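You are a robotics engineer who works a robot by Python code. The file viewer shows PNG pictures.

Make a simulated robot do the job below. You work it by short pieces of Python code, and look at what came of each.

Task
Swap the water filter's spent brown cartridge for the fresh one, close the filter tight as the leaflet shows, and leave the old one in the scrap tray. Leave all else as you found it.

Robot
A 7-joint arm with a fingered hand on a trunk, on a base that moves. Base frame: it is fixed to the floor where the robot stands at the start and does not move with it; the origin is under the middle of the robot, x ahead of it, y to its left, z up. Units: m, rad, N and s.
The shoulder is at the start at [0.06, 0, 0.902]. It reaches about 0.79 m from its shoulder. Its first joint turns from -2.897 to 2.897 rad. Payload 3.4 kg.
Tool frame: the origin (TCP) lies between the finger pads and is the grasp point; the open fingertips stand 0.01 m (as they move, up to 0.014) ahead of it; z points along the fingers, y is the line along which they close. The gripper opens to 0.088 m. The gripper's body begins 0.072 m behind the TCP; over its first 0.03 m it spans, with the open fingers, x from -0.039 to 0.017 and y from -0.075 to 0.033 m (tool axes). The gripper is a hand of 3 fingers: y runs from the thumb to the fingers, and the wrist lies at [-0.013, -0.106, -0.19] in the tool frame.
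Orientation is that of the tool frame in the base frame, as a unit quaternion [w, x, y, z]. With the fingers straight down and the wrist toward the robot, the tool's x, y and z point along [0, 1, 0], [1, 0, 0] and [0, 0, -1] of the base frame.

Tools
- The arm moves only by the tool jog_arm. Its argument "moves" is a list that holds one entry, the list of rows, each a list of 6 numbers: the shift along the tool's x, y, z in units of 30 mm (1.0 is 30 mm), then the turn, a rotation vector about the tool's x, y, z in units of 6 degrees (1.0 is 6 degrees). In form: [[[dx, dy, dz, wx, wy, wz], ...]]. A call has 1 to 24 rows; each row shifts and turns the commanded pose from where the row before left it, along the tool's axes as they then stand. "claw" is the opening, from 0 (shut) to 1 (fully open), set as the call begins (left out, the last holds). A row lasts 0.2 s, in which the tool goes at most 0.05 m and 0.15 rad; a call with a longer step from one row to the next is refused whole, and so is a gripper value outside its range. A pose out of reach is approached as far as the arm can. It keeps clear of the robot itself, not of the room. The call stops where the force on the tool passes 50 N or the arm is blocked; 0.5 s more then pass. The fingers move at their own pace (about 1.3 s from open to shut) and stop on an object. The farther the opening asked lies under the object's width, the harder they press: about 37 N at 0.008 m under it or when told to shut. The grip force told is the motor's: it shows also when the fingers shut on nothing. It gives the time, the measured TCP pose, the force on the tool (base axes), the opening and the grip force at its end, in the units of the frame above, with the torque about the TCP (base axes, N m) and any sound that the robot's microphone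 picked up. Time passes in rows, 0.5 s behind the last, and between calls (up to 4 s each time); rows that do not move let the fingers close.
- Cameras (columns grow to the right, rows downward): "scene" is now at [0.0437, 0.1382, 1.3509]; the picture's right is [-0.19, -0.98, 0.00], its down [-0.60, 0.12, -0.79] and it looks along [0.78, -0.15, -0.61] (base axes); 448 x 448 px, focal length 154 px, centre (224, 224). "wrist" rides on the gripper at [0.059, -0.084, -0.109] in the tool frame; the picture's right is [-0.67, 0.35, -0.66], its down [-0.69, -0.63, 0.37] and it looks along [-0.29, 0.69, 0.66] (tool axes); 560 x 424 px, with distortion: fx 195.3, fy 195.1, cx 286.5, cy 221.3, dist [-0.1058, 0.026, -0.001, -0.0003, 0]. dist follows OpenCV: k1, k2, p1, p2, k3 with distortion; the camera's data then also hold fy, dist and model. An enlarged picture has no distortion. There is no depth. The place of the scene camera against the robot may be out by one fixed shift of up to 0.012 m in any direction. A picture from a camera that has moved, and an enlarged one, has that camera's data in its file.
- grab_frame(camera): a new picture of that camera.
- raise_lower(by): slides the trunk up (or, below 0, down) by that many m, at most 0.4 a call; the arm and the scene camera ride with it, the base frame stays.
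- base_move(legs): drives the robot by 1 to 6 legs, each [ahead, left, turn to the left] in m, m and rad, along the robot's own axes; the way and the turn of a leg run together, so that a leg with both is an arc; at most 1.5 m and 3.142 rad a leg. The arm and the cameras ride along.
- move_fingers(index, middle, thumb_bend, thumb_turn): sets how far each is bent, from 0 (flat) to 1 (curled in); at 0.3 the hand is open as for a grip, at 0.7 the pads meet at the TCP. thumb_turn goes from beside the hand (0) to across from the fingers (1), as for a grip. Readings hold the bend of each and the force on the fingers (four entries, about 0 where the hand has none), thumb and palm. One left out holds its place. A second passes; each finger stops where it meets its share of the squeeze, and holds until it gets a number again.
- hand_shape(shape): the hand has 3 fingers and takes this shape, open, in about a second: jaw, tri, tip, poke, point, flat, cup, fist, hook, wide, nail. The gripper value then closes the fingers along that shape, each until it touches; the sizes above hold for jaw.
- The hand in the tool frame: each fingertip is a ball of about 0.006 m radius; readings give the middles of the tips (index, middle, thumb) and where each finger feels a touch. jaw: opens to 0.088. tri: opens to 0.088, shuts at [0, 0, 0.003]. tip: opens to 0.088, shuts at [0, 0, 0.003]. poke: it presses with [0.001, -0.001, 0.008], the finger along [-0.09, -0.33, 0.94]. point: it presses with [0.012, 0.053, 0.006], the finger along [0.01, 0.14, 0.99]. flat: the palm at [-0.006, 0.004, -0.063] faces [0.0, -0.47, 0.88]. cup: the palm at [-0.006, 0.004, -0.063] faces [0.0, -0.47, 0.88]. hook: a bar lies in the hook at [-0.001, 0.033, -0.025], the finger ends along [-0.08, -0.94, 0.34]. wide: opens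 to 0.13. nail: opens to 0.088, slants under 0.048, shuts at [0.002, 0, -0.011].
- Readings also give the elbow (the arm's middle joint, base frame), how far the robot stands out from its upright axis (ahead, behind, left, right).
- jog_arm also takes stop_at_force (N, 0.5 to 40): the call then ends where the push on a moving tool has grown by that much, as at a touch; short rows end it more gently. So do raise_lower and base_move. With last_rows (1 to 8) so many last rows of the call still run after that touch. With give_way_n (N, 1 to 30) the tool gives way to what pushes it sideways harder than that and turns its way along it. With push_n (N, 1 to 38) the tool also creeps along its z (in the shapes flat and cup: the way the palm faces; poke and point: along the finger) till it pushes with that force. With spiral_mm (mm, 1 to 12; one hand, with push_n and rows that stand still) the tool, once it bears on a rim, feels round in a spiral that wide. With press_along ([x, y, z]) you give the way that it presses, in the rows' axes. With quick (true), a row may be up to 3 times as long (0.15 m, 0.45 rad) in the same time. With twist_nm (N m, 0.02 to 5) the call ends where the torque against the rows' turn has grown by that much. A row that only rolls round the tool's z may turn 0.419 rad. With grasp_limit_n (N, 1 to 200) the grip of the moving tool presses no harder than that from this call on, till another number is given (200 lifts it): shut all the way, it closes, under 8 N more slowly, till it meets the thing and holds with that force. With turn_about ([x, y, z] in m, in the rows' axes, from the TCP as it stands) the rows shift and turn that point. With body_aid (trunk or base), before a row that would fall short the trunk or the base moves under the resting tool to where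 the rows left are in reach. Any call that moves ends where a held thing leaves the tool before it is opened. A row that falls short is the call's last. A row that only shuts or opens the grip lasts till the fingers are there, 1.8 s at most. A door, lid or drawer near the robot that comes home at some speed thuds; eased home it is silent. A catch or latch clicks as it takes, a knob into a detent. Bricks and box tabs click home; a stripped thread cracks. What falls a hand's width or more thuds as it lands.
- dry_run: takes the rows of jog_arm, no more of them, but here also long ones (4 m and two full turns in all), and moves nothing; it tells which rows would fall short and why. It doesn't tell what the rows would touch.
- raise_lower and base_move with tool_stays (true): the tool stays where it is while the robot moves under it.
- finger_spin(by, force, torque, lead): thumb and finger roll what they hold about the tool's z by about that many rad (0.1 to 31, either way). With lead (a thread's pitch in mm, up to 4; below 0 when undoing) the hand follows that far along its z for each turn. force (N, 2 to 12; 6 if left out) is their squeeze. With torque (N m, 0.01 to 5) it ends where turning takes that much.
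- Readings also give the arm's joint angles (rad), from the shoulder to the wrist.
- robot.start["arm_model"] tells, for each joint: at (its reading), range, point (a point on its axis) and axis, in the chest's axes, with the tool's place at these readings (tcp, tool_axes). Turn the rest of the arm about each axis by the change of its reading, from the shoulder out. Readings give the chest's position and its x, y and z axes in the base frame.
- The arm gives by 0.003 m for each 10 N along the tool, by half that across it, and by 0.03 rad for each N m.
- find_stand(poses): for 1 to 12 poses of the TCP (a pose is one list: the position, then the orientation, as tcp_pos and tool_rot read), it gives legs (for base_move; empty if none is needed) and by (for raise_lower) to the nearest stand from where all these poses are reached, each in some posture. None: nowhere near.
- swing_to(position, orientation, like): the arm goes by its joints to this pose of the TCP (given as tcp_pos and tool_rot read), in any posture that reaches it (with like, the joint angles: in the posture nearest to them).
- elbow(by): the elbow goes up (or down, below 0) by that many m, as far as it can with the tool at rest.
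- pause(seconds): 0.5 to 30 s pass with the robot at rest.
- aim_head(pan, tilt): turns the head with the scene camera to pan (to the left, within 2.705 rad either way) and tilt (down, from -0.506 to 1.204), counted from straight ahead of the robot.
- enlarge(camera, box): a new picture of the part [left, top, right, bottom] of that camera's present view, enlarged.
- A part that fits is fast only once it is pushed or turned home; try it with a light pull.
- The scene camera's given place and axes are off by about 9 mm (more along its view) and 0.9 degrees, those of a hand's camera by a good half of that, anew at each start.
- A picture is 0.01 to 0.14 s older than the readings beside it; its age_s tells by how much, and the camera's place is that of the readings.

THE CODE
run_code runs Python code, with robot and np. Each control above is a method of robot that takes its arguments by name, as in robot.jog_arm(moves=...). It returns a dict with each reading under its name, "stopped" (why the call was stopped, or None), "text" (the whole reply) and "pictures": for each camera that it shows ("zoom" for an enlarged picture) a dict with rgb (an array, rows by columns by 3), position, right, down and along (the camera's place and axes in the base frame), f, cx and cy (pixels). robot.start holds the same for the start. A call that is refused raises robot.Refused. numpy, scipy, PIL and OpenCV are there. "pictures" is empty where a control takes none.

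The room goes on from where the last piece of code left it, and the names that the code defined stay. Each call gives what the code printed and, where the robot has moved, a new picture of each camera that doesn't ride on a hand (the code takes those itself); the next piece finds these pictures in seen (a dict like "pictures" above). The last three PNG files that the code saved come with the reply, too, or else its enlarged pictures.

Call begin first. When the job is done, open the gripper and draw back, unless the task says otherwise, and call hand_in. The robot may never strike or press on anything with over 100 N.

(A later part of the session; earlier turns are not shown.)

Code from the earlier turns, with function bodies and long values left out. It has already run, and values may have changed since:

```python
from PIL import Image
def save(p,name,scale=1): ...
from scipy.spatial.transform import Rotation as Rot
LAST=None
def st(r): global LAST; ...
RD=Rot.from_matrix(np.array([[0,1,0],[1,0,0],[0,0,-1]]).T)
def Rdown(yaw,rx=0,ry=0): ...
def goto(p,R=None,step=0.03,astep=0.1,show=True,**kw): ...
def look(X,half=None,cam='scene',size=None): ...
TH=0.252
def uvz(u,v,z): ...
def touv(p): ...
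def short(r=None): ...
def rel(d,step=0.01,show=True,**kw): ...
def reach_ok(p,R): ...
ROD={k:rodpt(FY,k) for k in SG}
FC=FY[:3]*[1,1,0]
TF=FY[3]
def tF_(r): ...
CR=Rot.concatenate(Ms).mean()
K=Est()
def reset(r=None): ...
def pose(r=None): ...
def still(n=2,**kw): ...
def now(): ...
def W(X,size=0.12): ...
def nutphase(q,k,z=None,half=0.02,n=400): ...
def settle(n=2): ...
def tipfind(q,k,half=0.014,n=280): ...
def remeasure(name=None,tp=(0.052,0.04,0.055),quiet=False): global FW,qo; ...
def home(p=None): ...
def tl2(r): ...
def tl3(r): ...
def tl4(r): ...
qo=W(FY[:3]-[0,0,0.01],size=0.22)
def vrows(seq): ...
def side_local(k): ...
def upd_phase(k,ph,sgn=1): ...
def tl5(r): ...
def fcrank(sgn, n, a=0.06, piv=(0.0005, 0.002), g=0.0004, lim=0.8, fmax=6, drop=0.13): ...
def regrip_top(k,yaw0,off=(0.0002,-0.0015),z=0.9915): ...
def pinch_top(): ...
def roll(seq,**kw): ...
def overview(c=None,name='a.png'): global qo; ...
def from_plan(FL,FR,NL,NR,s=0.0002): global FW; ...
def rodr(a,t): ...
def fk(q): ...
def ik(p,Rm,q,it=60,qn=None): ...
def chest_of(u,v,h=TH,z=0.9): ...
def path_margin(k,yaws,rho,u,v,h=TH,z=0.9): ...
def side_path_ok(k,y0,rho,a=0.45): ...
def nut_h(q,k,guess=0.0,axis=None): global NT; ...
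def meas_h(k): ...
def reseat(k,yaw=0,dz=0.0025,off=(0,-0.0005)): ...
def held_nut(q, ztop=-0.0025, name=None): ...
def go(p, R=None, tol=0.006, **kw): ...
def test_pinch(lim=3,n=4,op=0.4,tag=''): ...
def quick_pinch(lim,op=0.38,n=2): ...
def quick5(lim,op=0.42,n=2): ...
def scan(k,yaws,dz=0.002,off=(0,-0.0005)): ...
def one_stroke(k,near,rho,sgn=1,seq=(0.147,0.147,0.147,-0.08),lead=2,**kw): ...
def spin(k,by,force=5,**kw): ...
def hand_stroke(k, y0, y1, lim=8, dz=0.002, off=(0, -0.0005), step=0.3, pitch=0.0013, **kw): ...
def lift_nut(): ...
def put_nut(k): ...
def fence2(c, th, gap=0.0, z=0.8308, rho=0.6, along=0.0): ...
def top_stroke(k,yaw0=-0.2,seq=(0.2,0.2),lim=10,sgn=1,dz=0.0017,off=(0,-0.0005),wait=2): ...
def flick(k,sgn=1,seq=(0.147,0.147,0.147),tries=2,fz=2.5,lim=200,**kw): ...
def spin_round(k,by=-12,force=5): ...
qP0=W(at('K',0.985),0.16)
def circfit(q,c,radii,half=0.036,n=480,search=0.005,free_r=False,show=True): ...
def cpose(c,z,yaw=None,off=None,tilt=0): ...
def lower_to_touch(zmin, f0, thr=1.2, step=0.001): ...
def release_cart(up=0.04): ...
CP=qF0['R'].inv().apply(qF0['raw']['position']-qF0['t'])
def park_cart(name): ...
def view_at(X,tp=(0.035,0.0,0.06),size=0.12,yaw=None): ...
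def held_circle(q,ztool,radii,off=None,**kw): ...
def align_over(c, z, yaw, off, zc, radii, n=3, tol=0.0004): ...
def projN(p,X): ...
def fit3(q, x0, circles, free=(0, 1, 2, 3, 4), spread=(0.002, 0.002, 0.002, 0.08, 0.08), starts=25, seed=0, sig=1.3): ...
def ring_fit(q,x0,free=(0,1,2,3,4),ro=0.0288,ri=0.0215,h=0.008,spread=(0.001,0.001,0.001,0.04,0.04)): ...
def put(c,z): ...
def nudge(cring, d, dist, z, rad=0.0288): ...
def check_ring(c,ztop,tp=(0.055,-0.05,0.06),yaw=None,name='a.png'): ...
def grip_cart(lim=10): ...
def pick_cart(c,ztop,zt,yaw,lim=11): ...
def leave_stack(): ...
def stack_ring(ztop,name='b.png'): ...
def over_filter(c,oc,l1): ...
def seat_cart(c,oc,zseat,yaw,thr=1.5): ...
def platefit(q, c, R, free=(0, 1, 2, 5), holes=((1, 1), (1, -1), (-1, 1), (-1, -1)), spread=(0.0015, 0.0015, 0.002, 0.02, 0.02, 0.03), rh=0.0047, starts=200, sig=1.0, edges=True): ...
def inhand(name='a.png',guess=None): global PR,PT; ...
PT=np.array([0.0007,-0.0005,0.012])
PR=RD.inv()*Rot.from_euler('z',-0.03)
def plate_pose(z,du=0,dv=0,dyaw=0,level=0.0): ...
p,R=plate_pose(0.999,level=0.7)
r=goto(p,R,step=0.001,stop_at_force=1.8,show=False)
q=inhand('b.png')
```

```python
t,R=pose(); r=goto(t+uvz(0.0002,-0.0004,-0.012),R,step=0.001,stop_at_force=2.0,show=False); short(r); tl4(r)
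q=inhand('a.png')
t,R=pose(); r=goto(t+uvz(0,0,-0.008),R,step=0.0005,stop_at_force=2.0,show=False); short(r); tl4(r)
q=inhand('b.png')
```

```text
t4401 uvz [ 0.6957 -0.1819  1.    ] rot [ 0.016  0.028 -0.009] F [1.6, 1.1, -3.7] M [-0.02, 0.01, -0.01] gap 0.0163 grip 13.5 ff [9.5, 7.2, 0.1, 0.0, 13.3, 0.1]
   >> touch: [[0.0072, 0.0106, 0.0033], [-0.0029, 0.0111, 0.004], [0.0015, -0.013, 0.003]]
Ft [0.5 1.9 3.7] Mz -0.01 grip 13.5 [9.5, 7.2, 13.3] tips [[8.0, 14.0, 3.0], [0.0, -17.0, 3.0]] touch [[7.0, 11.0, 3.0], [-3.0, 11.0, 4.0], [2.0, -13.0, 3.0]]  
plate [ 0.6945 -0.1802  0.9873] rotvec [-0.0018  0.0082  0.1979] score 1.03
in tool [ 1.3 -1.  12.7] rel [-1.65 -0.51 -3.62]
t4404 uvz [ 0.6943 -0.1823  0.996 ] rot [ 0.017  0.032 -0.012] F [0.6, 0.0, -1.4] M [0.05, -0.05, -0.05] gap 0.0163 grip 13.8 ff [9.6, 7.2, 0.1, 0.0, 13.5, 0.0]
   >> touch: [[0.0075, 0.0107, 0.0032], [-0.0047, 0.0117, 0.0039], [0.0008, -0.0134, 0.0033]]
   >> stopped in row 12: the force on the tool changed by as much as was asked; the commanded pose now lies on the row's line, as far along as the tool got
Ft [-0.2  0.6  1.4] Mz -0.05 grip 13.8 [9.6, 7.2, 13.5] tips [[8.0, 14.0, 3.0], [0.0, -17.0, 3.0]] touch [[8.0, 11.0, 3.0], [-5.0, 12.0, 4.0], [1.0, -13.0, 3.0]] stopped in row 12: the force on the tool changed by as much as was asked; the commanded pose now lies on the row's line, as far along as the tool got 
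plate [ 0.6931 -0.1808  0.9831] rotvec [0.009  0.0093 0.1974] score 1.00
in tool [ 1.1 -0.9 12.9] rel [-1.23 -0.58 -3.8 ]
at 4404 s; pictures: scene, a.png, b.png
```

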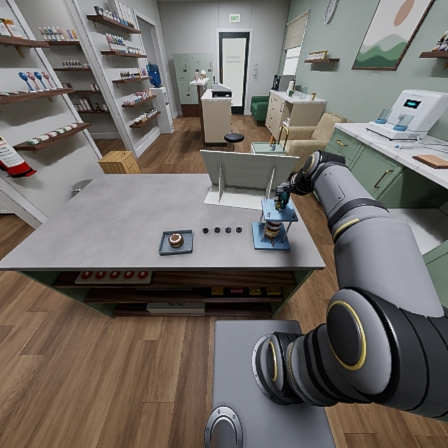

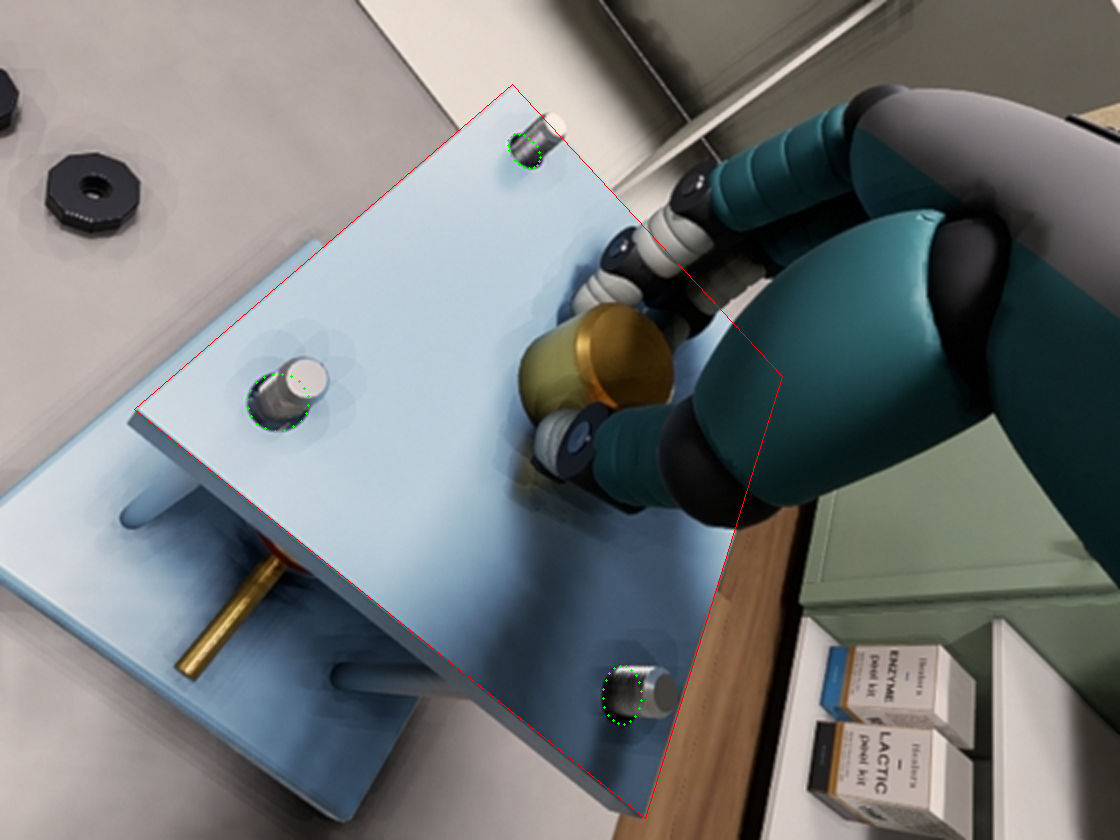

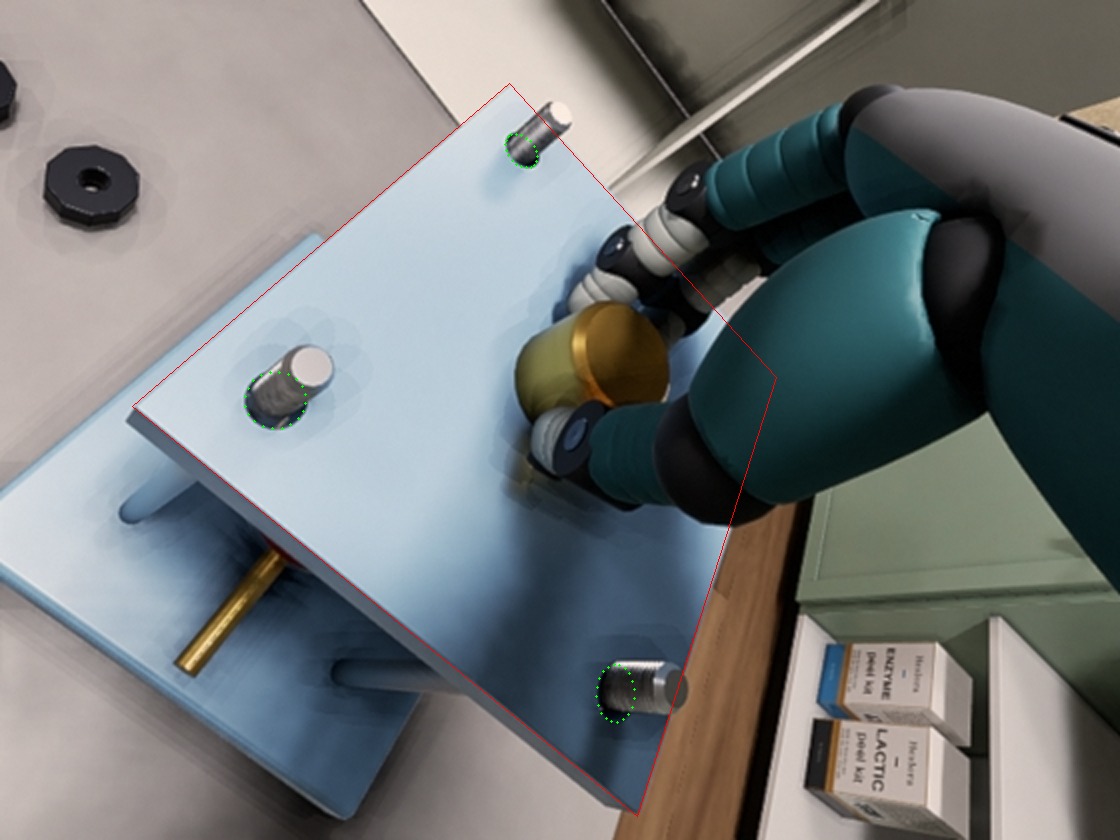

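```python
def plate_vs_rods(q,name,c0=0.981,ks=('NL','FL','NR')):
    c2,R2,im=platefit(q,FC+[0,0,c0],Rot.from_euler('z',TF),free=(0,1,2,3,4,5),holes=((1,1),(-1,1),(-1,-1)),starts=800)
    F={k:tipfind(q,k,half=0.008,n=160)[0] for k in ks}
    print({k:(touv(F[k]-ROD[k])*1000).round(1)[:2].tolist() for k in F}); Image.fromarray(im).save(name)
plate_vs_rods(qP0,'a.png')
for i in range(4):
    r=rel([0,0,-0.0008],show=False); now(); print('z %.4f'%LAST['tcp_pos'][2],tF_(LAST).round(1),LAST['moment'],LAST.get('sound',''))
    if tF_(LAST)[2]<-3: break
q=inhand('b.png'); plate_vs_rods(q,'b.png')
```

```text
plate [ 0.6954 -0.1792  0.9809] rotvec [0.007  0.0012 0.1988] score 0.99
{'NL': [-0.0, 0.2], 'FL': [0.4, -0.0], 'NR': [-0.3, 0.7]}
z 0.9960 [-0.8  0.8  2.8] [0.0, -0.02, 0.01] 
z 0.9958 [0.5 1.4 0.3] [0.0, -0.02, 0.03] 
z 0.9958 [ 1.   1.7 -0.2] [0.01, -0.03, 0.01] 
z 0.9956 [ 1.1  1.9 -2.3] [0.01, -0.06, 0.05] 
plate [ 0.6926 -0.1803  0.981 ] rotvec [0.016  0.0193 0.1973] score 1.01
in tool [ 1.6 -1.5 11.9] rel [-0.76 -0.07 -3.81]
plate [ 0.6932 -0.1805  0.9802] rotvec [0.0107 0.0084 0.1983] score 1.01
{'NL': [-1.4, 0.5], 'FL': [-3.2, 0.5], 'NR': [-1.4, 2.3]}
at 4407 s; pictures: scene, a.png, b.png
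```

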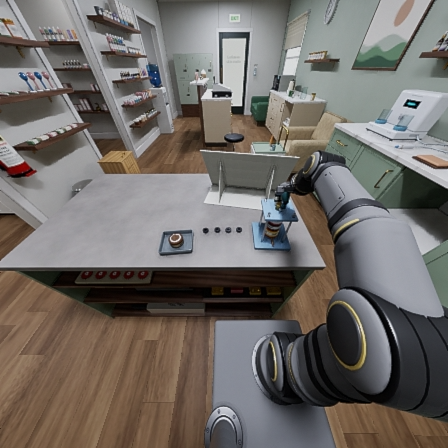

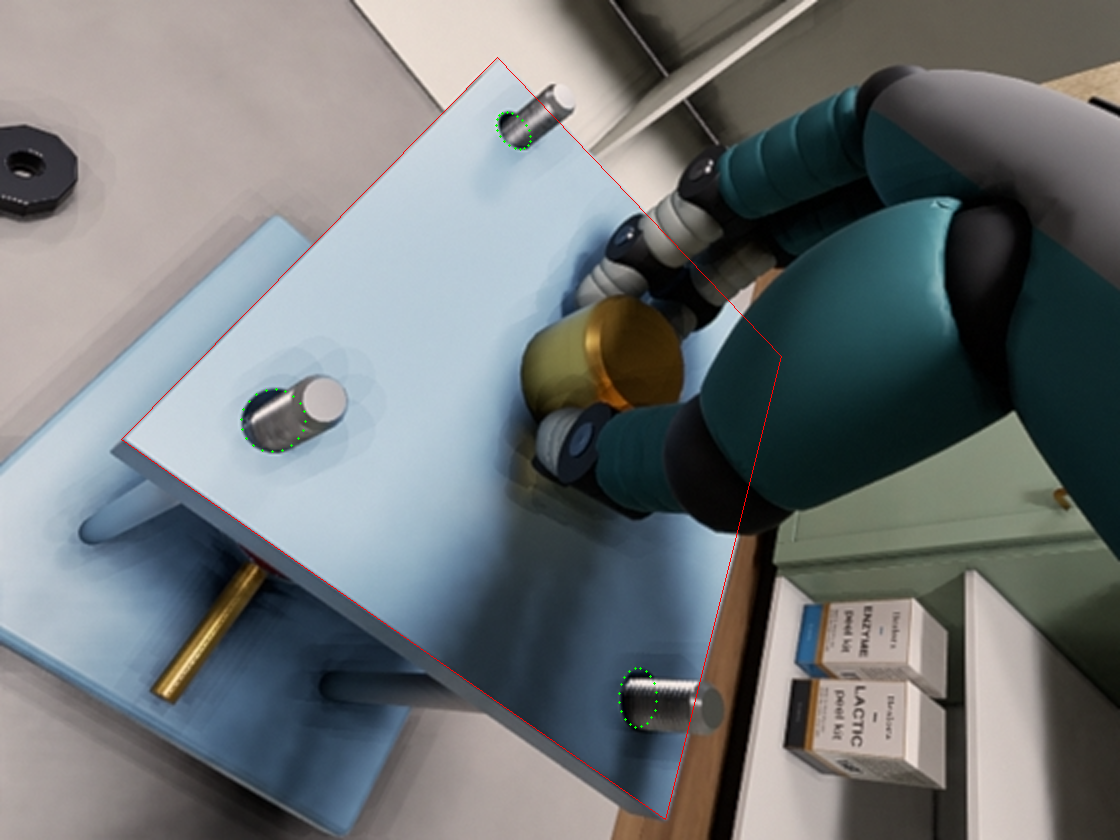

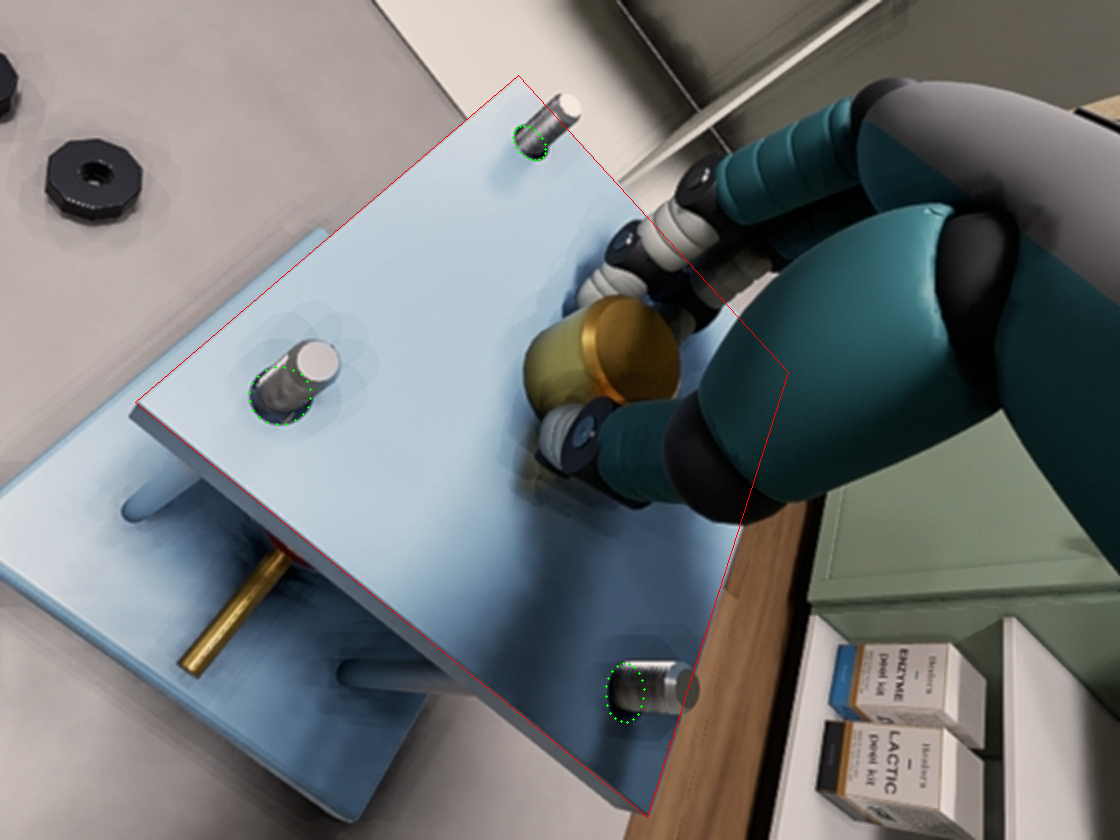

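```python
reset(LAST)
r=rel(uvz(0.0007,0.0003,0.0012),show=False); now(); print('z %.4f'%LAST['tcp_pos'][2],tF_(LAST).round(1))
r=still(3,push_n=4,spiral_mm=1.5); short(r); tl4(r)
now(); reset(LAST); short()
q=inhand('b.png'); plate_vs_rods(q,'b.png')
```

```text
z 0.9955 [ 0.2 -0.1 -2.6]
t4424 uvz [ 0.6943 -0.1822  0.9962] rot [ 0.017  0.035 -0.015] F [0.3, 1.7, -3.0] M [0.01, 0.02, 0.03] gap 0.0171 grip 13.9 ff [10.5, 6.4, 0.0, 0.0, 13.1, 0.0]
   >> mean force: [0.27, 1.11, 0.05]
   >> touch: [[0.0056, 0.0124, 0.0037], [-0.0048, 0.0114, 0.0036], [0.0005, -0.0133, 0.0017]]
   >> the tool went since the first touch: [0.0005, -0.0002, -0.0003]
Ft [ 1.   0.6 -0. ] Mz 0.03 grip 13.9 [10.5, 6.4, 13.1] tips [[7.0, 15.0, 4.0], [-1.0, -17.0, 3.0]] touch [[6.0, 12.0, 4.0], [-5.0, 11.0, 4.0], [0.0, -13.0, 2.0]]  
t4425 uvz [ 0.6944 -0.1822  0.9961] rot [ 0.017  0.032 -0.013] F [-0.4, 2.7, -2.3] M [0.03, -0.04, 0.03] gap 0.0171 grip 13.9 ff [10.2, 6.1, 0.0, 0.0, 13.5, 0.0]
   >> mean force: [-0.99, 1.85, -2.24]
   >> touch: [[0.0065, 0.0119, 0.004], [-0.0049, 0.0116, 0.0046], [0.0002, -0.013, 0.0023]]
plate [ 0.6932 -0.1809  0.9833] rotvec [0.0216 0.014  0.2012] score 0.91
in tool [ 0.9 -1.  12.9] rel [-0.48 -0.41 -3.67]
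plate [ 0.694  -0.181   0.9826] rotvec [ 0.0051 -0.005   0.2027] score 0.92
{'NL': [-0.4, 0.5], 'FL': [0.9, 0.4], 'NR': [-0.4, -0.7]}
at 4425 s; pictures: scene, b.png
```

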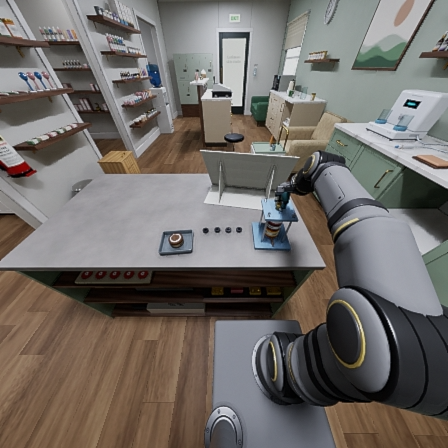

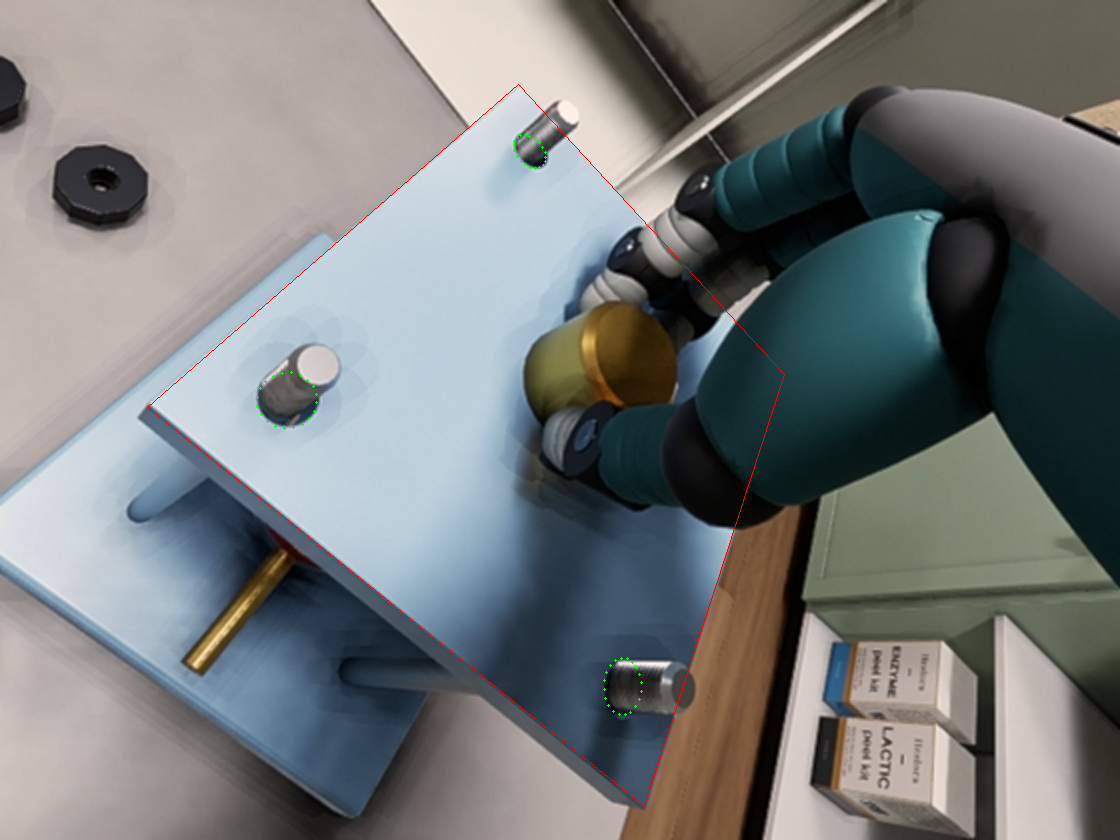

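```python
for z in (0.969,0.971,0.973):
    X,sc,s,im=circfit(qo,FC+[0,0,z],[0.0222,0.030],free_r=True); print(z,(touv(X-FC)*1000).round(1)[:2],sc,s)
ims=[]
for rr in (0.0215,0.030):
    X,sc,s,im=circfit(qo,FC+[0,0,0.971],[rr],free_r=True); print(rr*sc,(touv(X-FC)*1000).round(1)[:2],s); ims.append(im)
Image.fromarray(np.hstack(ims)).save('a.png')
print(CR)
z=look(FC+[0,0,0.96],size=0.2); save(z,'b.png',2)
```

```text
0.969 [1.6 0.4] 0.9791722857002636 0.6368246563909417
0.971 [0.1 0.5] 0.9674951068927892 0.6372170625610638
0.973 [-2.5  0.6] 0.9892042184929248 0.38714361258760466
0.021645048950050177 [0.3 0.5] 0.33543650532829605
0.030334924455947074 [-1.6  0.1] 0.23560519420616327
Rotation.from_matrix(array([[-0.67  , -0.6853, -0.2853],
                            [ 0.3485, -0.6298,  0.6942],
                            [-0.6555,  0.3657,  0.6608]]))
at 4425 s; pictures: a.png, b.png
```

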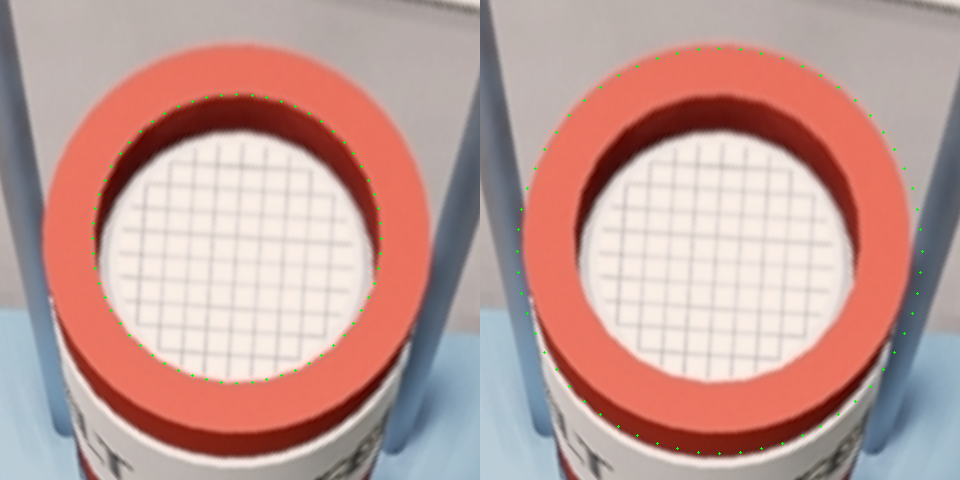

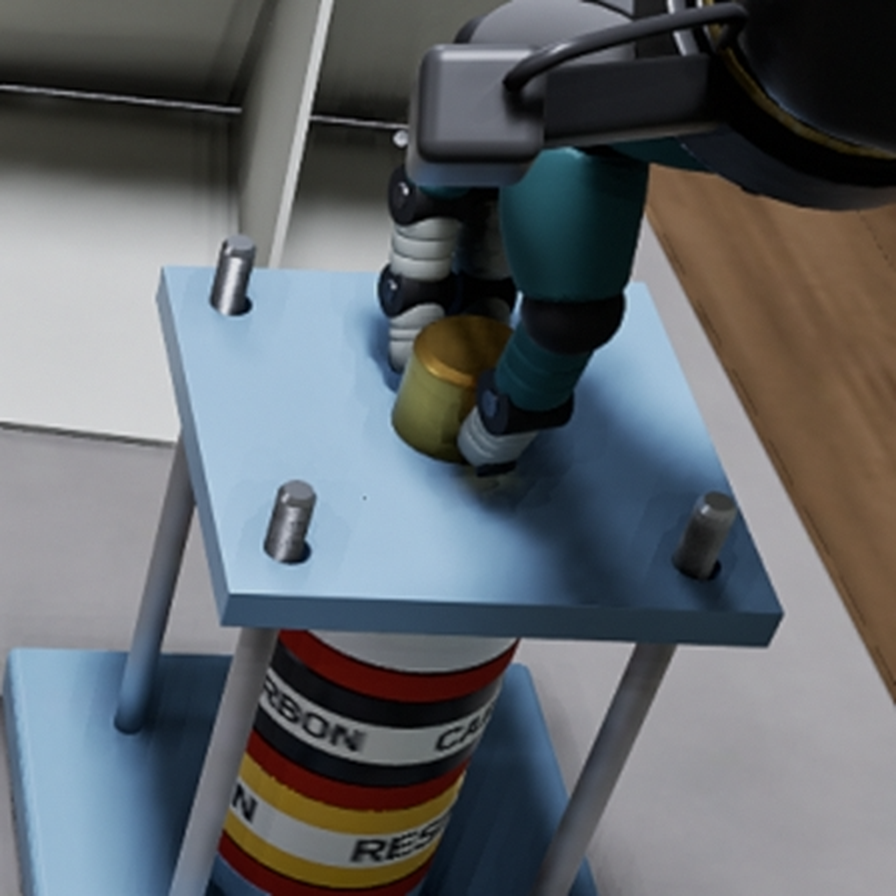

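```python
def fz(tag=''): now(); print(tag,touv(np.array(LAST['tcp_pos'])),'Ft',tF_(LAST).round(1),'M',LAST['moment'])
rel([0,0,0.005],step=0.002,show=False); fz('up')
q=inhand('a.png')
rel(uvz(0.0013,0.0009,0),show=False); fz('shift')
q=inhand('b.png'); plate_vs_rods(q,'b.png',0.986)
```

```text
up [ 0.696  -0.1828  0.9982] Ft [ 1.5 -0.1  4.2] M [0.01, -0.02, 0.0]
plate [ 0.6938 -0.1811  0.9877] rotvec [0.0046 0.0114 0.2034] score 0.88
in tool [ 0.7 -0.4 13.4] rel [-1.47 -0.43 -3.56]
shift [ 0.6966 -0.1815  0.9984] Ft [-0.3  0.1  4.1] M [-0.03, -0.02, -0.02]
plate [ 0.6952 -0.1804  0.9864] rotvec [0.0151 0.0189 0.2032] score 0.85
in tool [ 0.7 -0.7 13.3] rel [-0.82 -0.08 -3.57]
plate [ 0.6952 -0.1804  0.9864] rotvec [0.0182 0.0237 0.2038] score 0.85
{'NL': [-0.4, 0.9], 'FL': [0.2, 0.9], 'NR': [-0.3, 0.2]}
at 4427 s; pictures: scene, a.png, b.png
```

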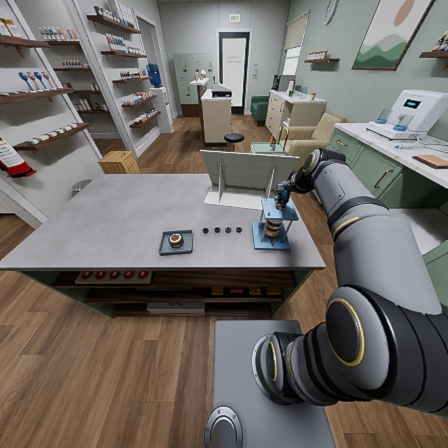

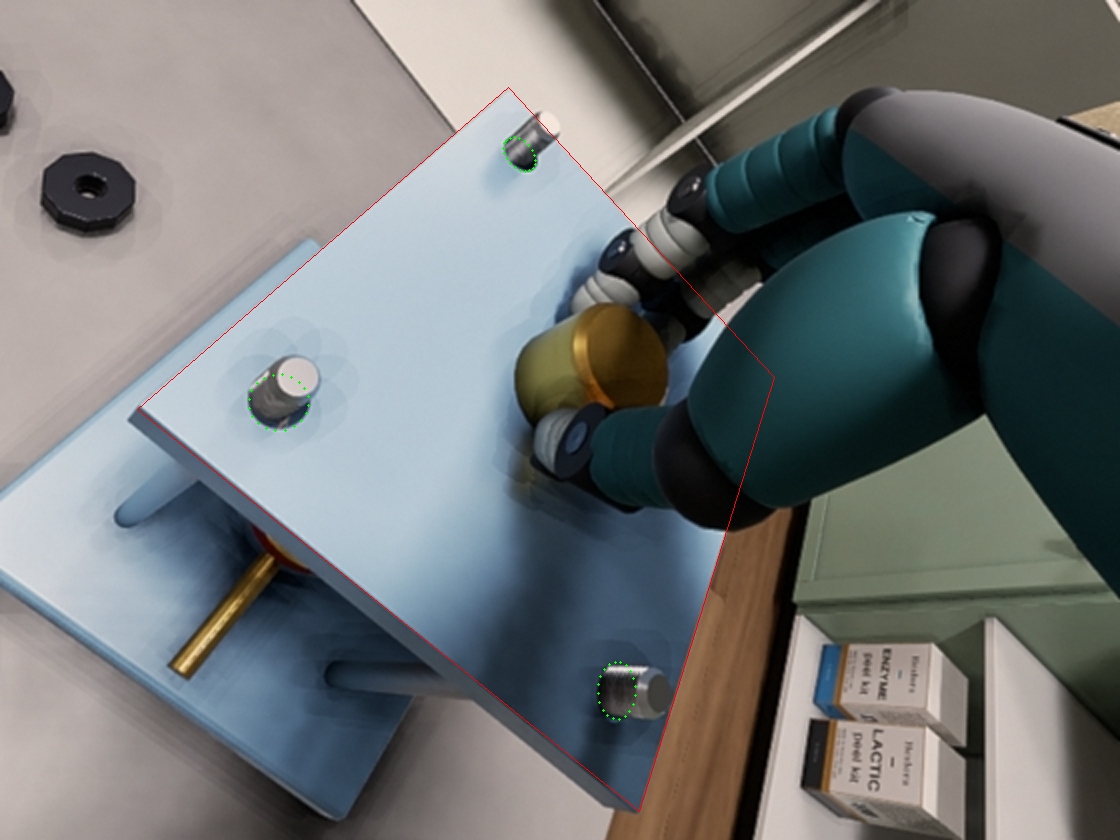

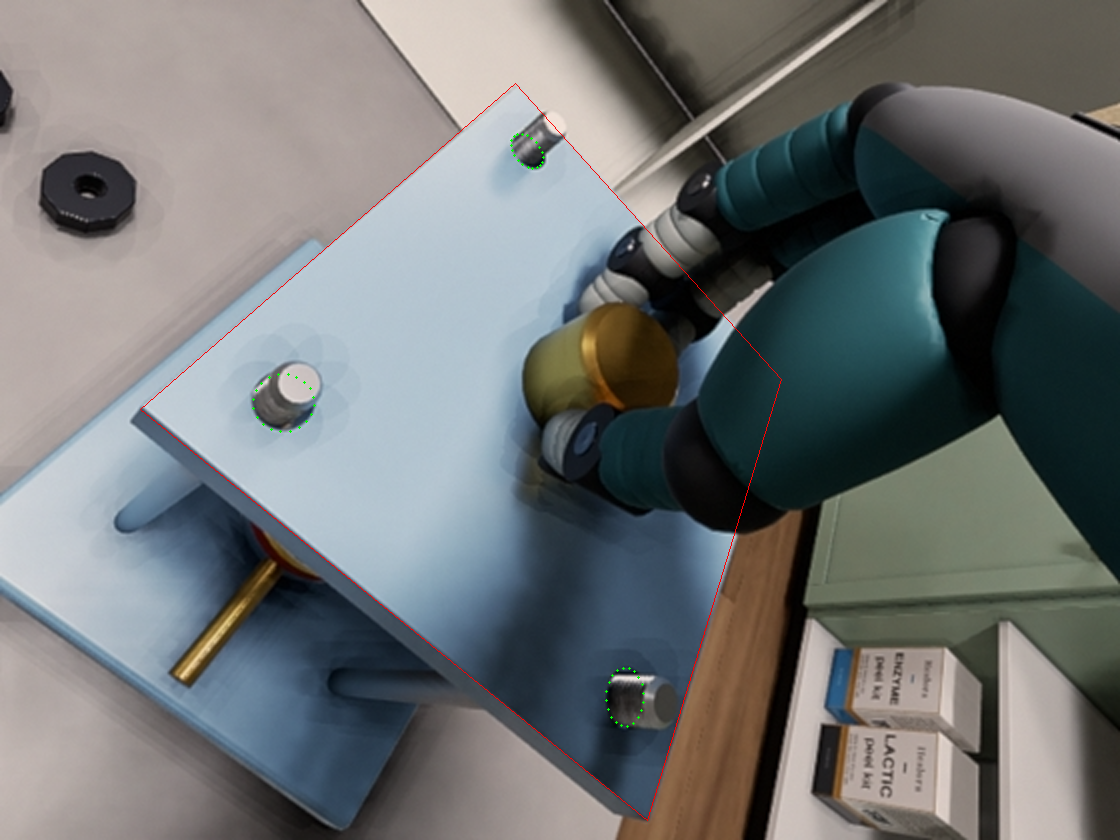

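```python
t,R=pose(); c=t+R.apply(PT); dR=Rot.from_rotvec([-0.012,-0.015,-0.003])
goto(c+dR.apply(t-c)+uvz(0,0.0009,0),dR*R,show=False); fz('level')
q=inhand('a.png'); plate_vs_rods(q,'a.png',0.986)
for i in range(9):
    r=rel([0,0,-0.0012],show=False); print(touv(np.array(r['tcp_pos'])),tF_(r).round(1),r['moment'],r.get('sound',''))
    if tF_(r)[2]<-1.5: break
fz(); q=inhand('b.png'); plate_vs_rods(q,'b.png')
```

```text
level [ 0.6963 -0.1807  0.9993] Ft [ 0.1 -0.6  3.5] M [-0.03, -0.03, 0.04]
plate [ 0.6941 -0.1792  0.9875] rotvec [0.0172 0.0352 0.1904] score 1.03
in tool [ 1.1 -1.8 12.2] rel [ 0.29  1.5  -4.14]
plate [ 0.6952 -0.1793  0.987 ] rotvec [-0.0126  0.0073  0.1947] score 0.99
{'NL': [-0.0, 0.8], 'FL': [1.0, 0.5], 'NR': [-0.3, 0.4]}
[ 0.6956 -0.1814  0.9979] [-0.6  0.3  3.3] [0.0, 0.0, 0.02] 
[ 0.6968 -0.1806  0.9956] [-0.3 -0.5  3.6] [-0.04, 0.02, -0.02] 
[ 0.6962 -0.1818  0.9937] [0.3 0.8 3. ] [-0.02, -0.02, 0.02] 
[ 0.696  -0.1818  0.9932] [ 0.5 -0.6  1.9] [0.0, 0.02, 0.0] 
[ 0.6972 -0.1801  0.9937] [-1.  -0.2  0.5] [-0.01, -0.01, 0.0] 
[ 0.6972 -0.1799  0.9934] [-0.5  0.1 -1.1] [0.02, -0.03, -0.04] 
[ 0.6968 -0.1794  0.9927] [-1.1  0.8 -3.9] [0.02, -0.04, 0.01] 
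 [ 0.6968 -0.1794  0.9927] Ft [-0.9  0.9 -4.1] M [0.03, -0.03, -0.02]
plate [ 0.694  -0.1794  0.98  ] rotvec [0.0211 0.0243 0.1961] score 1.06
in tool [ 0.9 -1.9 11.3] rel [ 0.43  0.86 -3.81]
plate [ 0.694  -0.1795  0.9799] rotvec [0.0244 0.0233 0.1986] score 1.06
{'NL': [-0.6, -0.0], 'FL': [-2.4, 0.0], 'NR': [-0.9, 1.9]}
at 4433 s; pictures: scene, a.png, b.png
```

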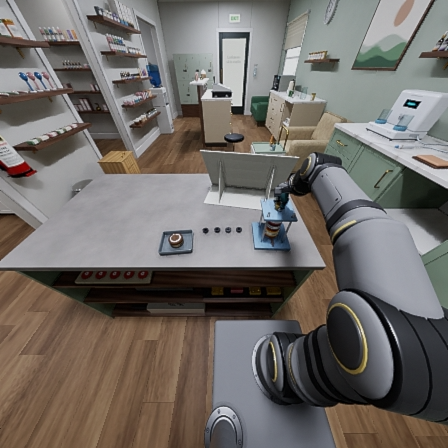

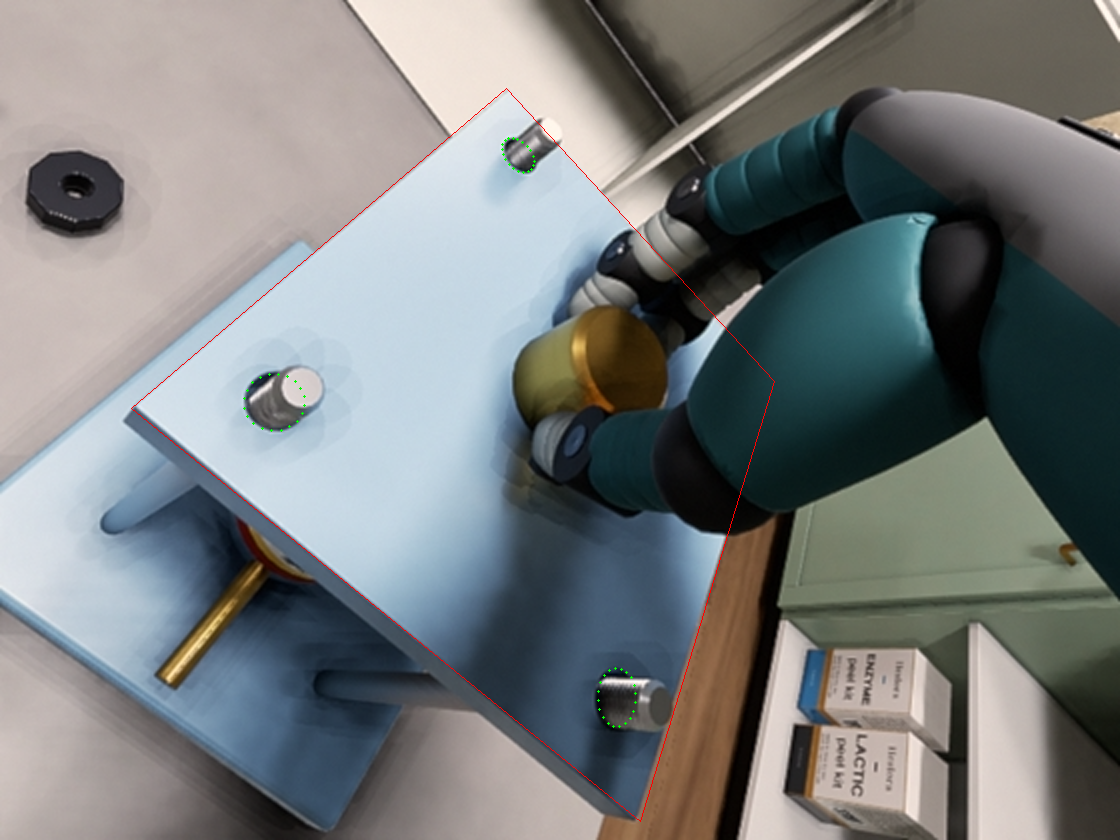

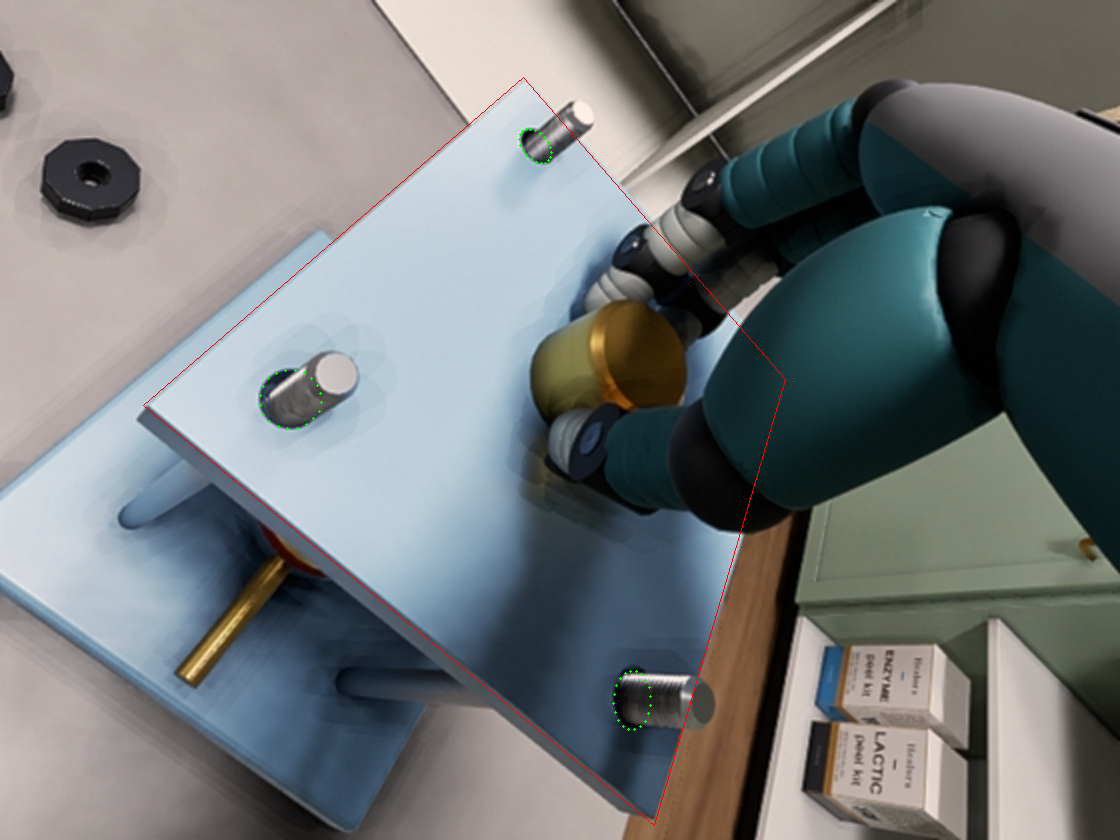

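```python
rel([0,0,0.002],show=False); fz()
tl4(still(5,claw=0.5)); K.fixedgrip=True; now(); reset(LAST)
rel([0,0,0.05],show=False); now(); 
remeasure('a.png')
c2,R2,im=platefit(qo,FC+[0,0,0.981],Rot.from_euler('z',TF),free=(0,1,2,3,4,5),starts=800); Image.fromarray(im).save('b.png')
```

```text
[ 0.6971 -0.1795  0.9929] Ft [-1.6 -0.2 -1. ] M [0.01, 0.01, 0.02]
Ft [-0.4  0.   0.3] Mz -0.02 grip 0.0 [0.1, 0.1, 0.0] tips [[7.0, 29.0, 2.0], [0.0, -28.0, 1.0]] touch []  
resid mm 0.14 shift [-0.0001 -0.    ] 0.001 filter [ 0.6947 -0.1805  0.9991] 0.1982736917537443
from start [ 0.0168 -0.0057] -2.8
plate [ 0.6948 -0.1794  0.9814] rotvec [-0.0031  0.0023  0.1996] score 1.37
at 4444 s; pictures: scene, a.png, b.png
```

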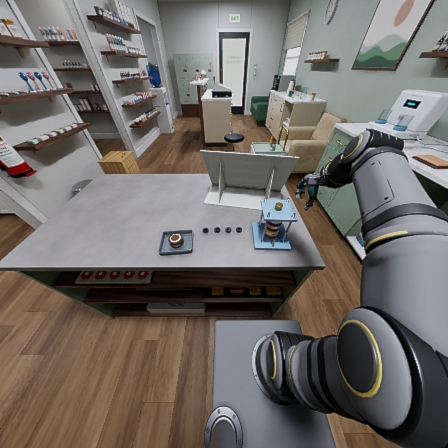

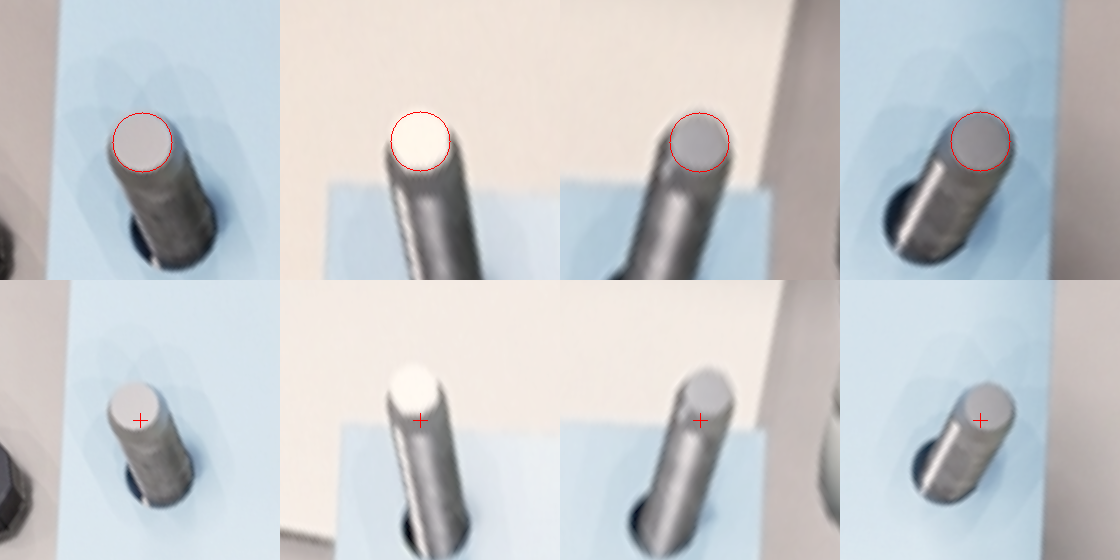

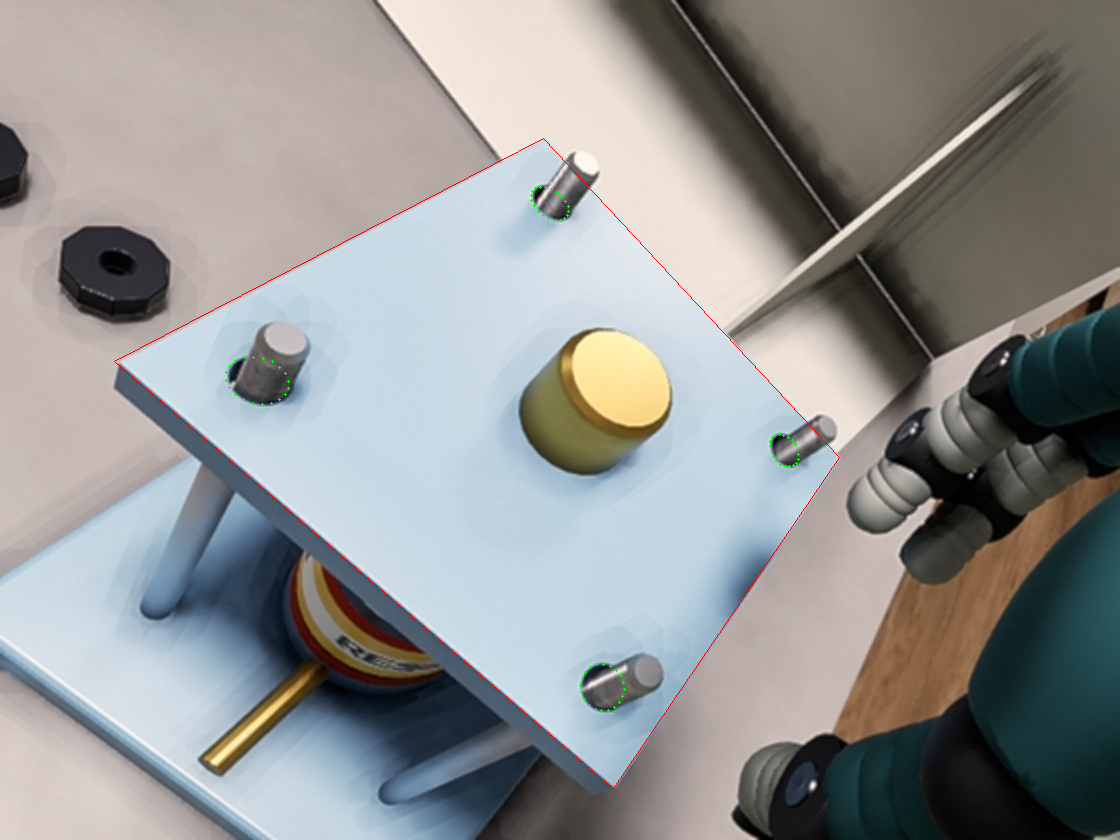

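```python
go(uvz(0.62,-0.22,1.06),Rdown(TH))
R=Rdown(TH,-0.35,0); p=uvz(0.575,-0.215,0.905)
print(touv(p+R.apply(CP)), reach_ok(uvz(0.575,-0.215,1.04),R))
go(uvz(0.575,-0.215,1.04),R); print(reach_ok(p,R)); go(p,R); now()
qs=W(FC+[0,0,0.945],0.13); save(qs,'a.png',2)
```

```text
[ 0.4579 -0.1559  0.9786] True
would fall short: row 2 (row 2: joint 4 at its end (1 is at the shoulder); short by 0.024 m and 0.0 rad; the last pose is in reach with the trunk moved by -0.1 m; with body_aid the robot looks for a place from which the rows are in reach)
fingertips at the last pose, as now bent (base frame): [[0.634, -0.051, 0.912], [0.638, -0.065, 0.912], [0.584, -0.071, 0.894]]
False
   (estimate reset) [0.0014 0.0011 0.0234]
['joint angles: [-0.705, -1.234, -0.721, 2.562, -1.082, 0.757, 0.487]', 'out of reach, approached as far as the arm can: row 5 (row 5: joint 4 at its end (1 is at the shoulder); short by 0.024 m and 0.0 rad)', "joints allow a turn about the tool's z of: [0.0, -3.665]"]
Traceback (most recent call last):
  File "code236", line 4, in <module>
    go(uvz(0.575,-0.215,1.04),R); print(reach_ok(p,R)); go(p,R); now()
                                                        ~~^^^^^
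  File "code134", line 7, in go
    raise RuntimeError('move ended at %s instead of %s'%(touv(t),touv(p)))
RuntimeError: move ended at [ 0.5766 -0.2142  0.9284] instead of [ 0.575 -0.215  0.905]
at 4449 s; pictures: scene
```

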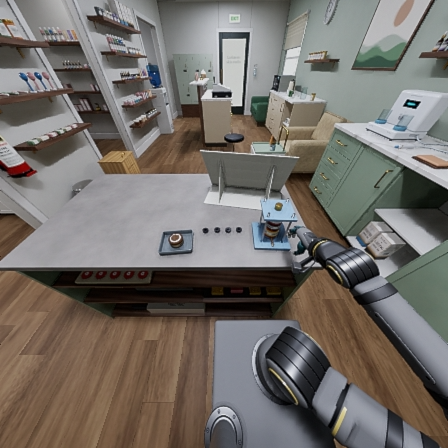

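```python
now(); reset(LAST); qs=W(FC+[0,0,0.945],0.13); save(qs,'a.png',2); short()
```

```text
t4449 uvz [ 0.5766 -0.2143  0.9283] rot [-0.345 -0.002 -0.006] F [-0.2, 0.0, 0.2] M [0.03, 0.01, 0.04] gap 0.0436 grip 0.1 ff [0.0, 0.0, 0.1, 0.0, 0.0, 0.0]
   >> mean force: [-0.11, 0.36, -0.2]
at 4449 s; pictures: scene, a.png
```

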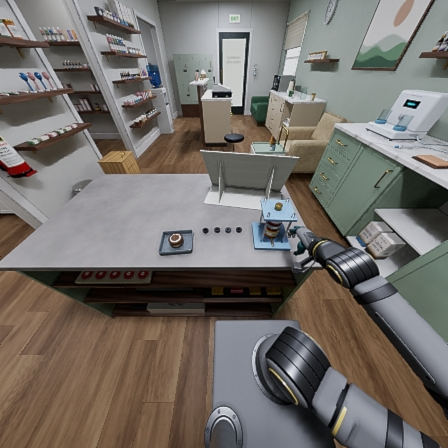

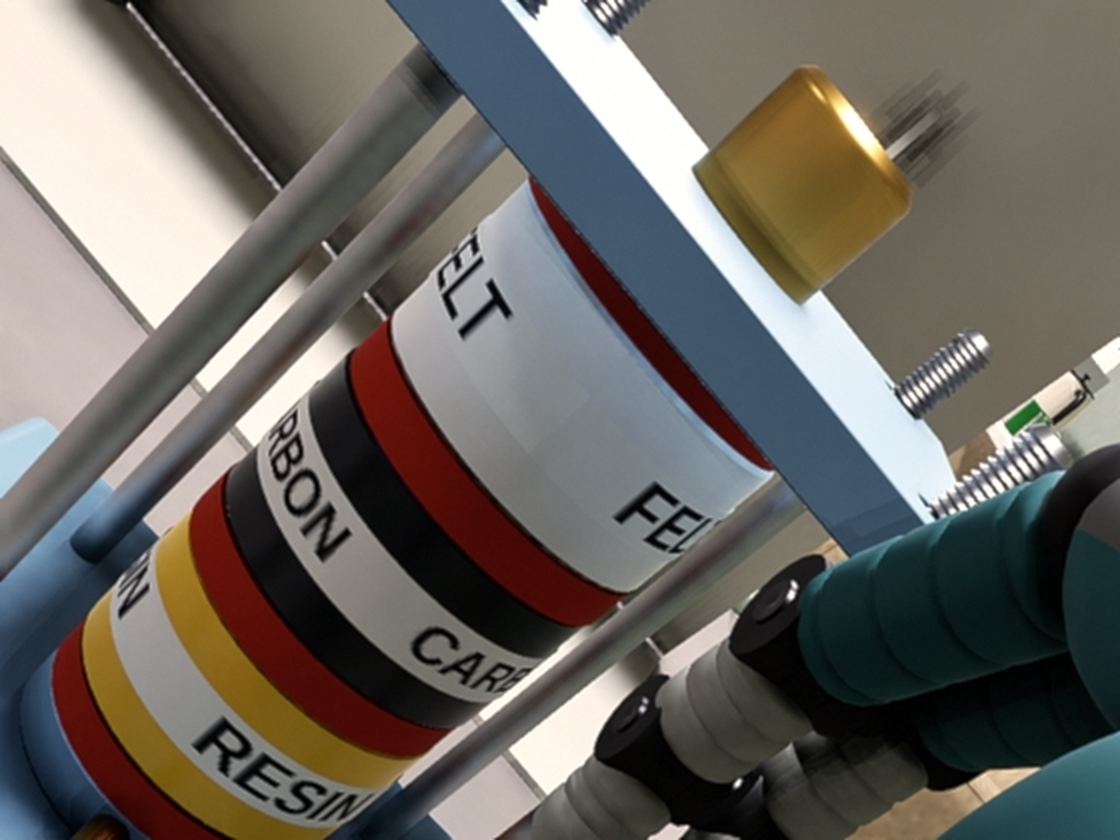

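```python
go(uvz(0.575,-0.215,1.05),pose()[1]); home()
st(robot.hand_shape(shape='tip')); still(3,claw=0.5)
NZ=0.8345
PK={'NL':uvz(0.729,0.101,NZ),'FR':uvz(0.729,0.048,NZ),'FL':uvz(0.729,-0.002,NZ),'NR':uvz(0.729,-0.050,NZ)}
def find_parked(k,q):
    ROD['_']=PK[k].copy(); o=nutphase(q,'_',z=NZ); del ROD['_']
    print(k,'at',touv(o[2]),'phase %.1f r %.4f'%(o[0]%36,o[1])); PK[k]=o[2]; return o
def over_parked(k):
    R=Rdown(TH); t=pose()[0]; cu=touv(PK[k])
    if t[2]>0.95: go(uvz(cu[0]-0.02,max(cu[1],-0.02),1.05),R)
    go(uvz(cu[0],cu[1],0.868),R); now(); settle(1)
    q=W(PK[k],0.08); o=find_parked(k,q); return q,o
q,o=over_parked('FR'); save(q,'a.png',1.2); Image.fromarray(o[3]).save('b.png'); short()
```

```text
home [-0.002, -0.229, 0.126, 1.637, -0.061, 1.091, 0.145] None
FR at [0.7282 0.048  0.8345] phase 12.0 r 0.0132
t4465 uvz [0.7284 0.0476 0.8675] rot [0.001 0.002 0.003] F [0.0, 0.1, -0.2] M [-0.01, -0.03, -0.01] gap 0.0424 grip 0.1 ff [0.1, 0.0, 0.1, 0.0, 0.0, 0.0]
   >> mean force: [0.05, -0.4, 0.07]
at 4465 s; pictures: scene, a.png, b.png
```

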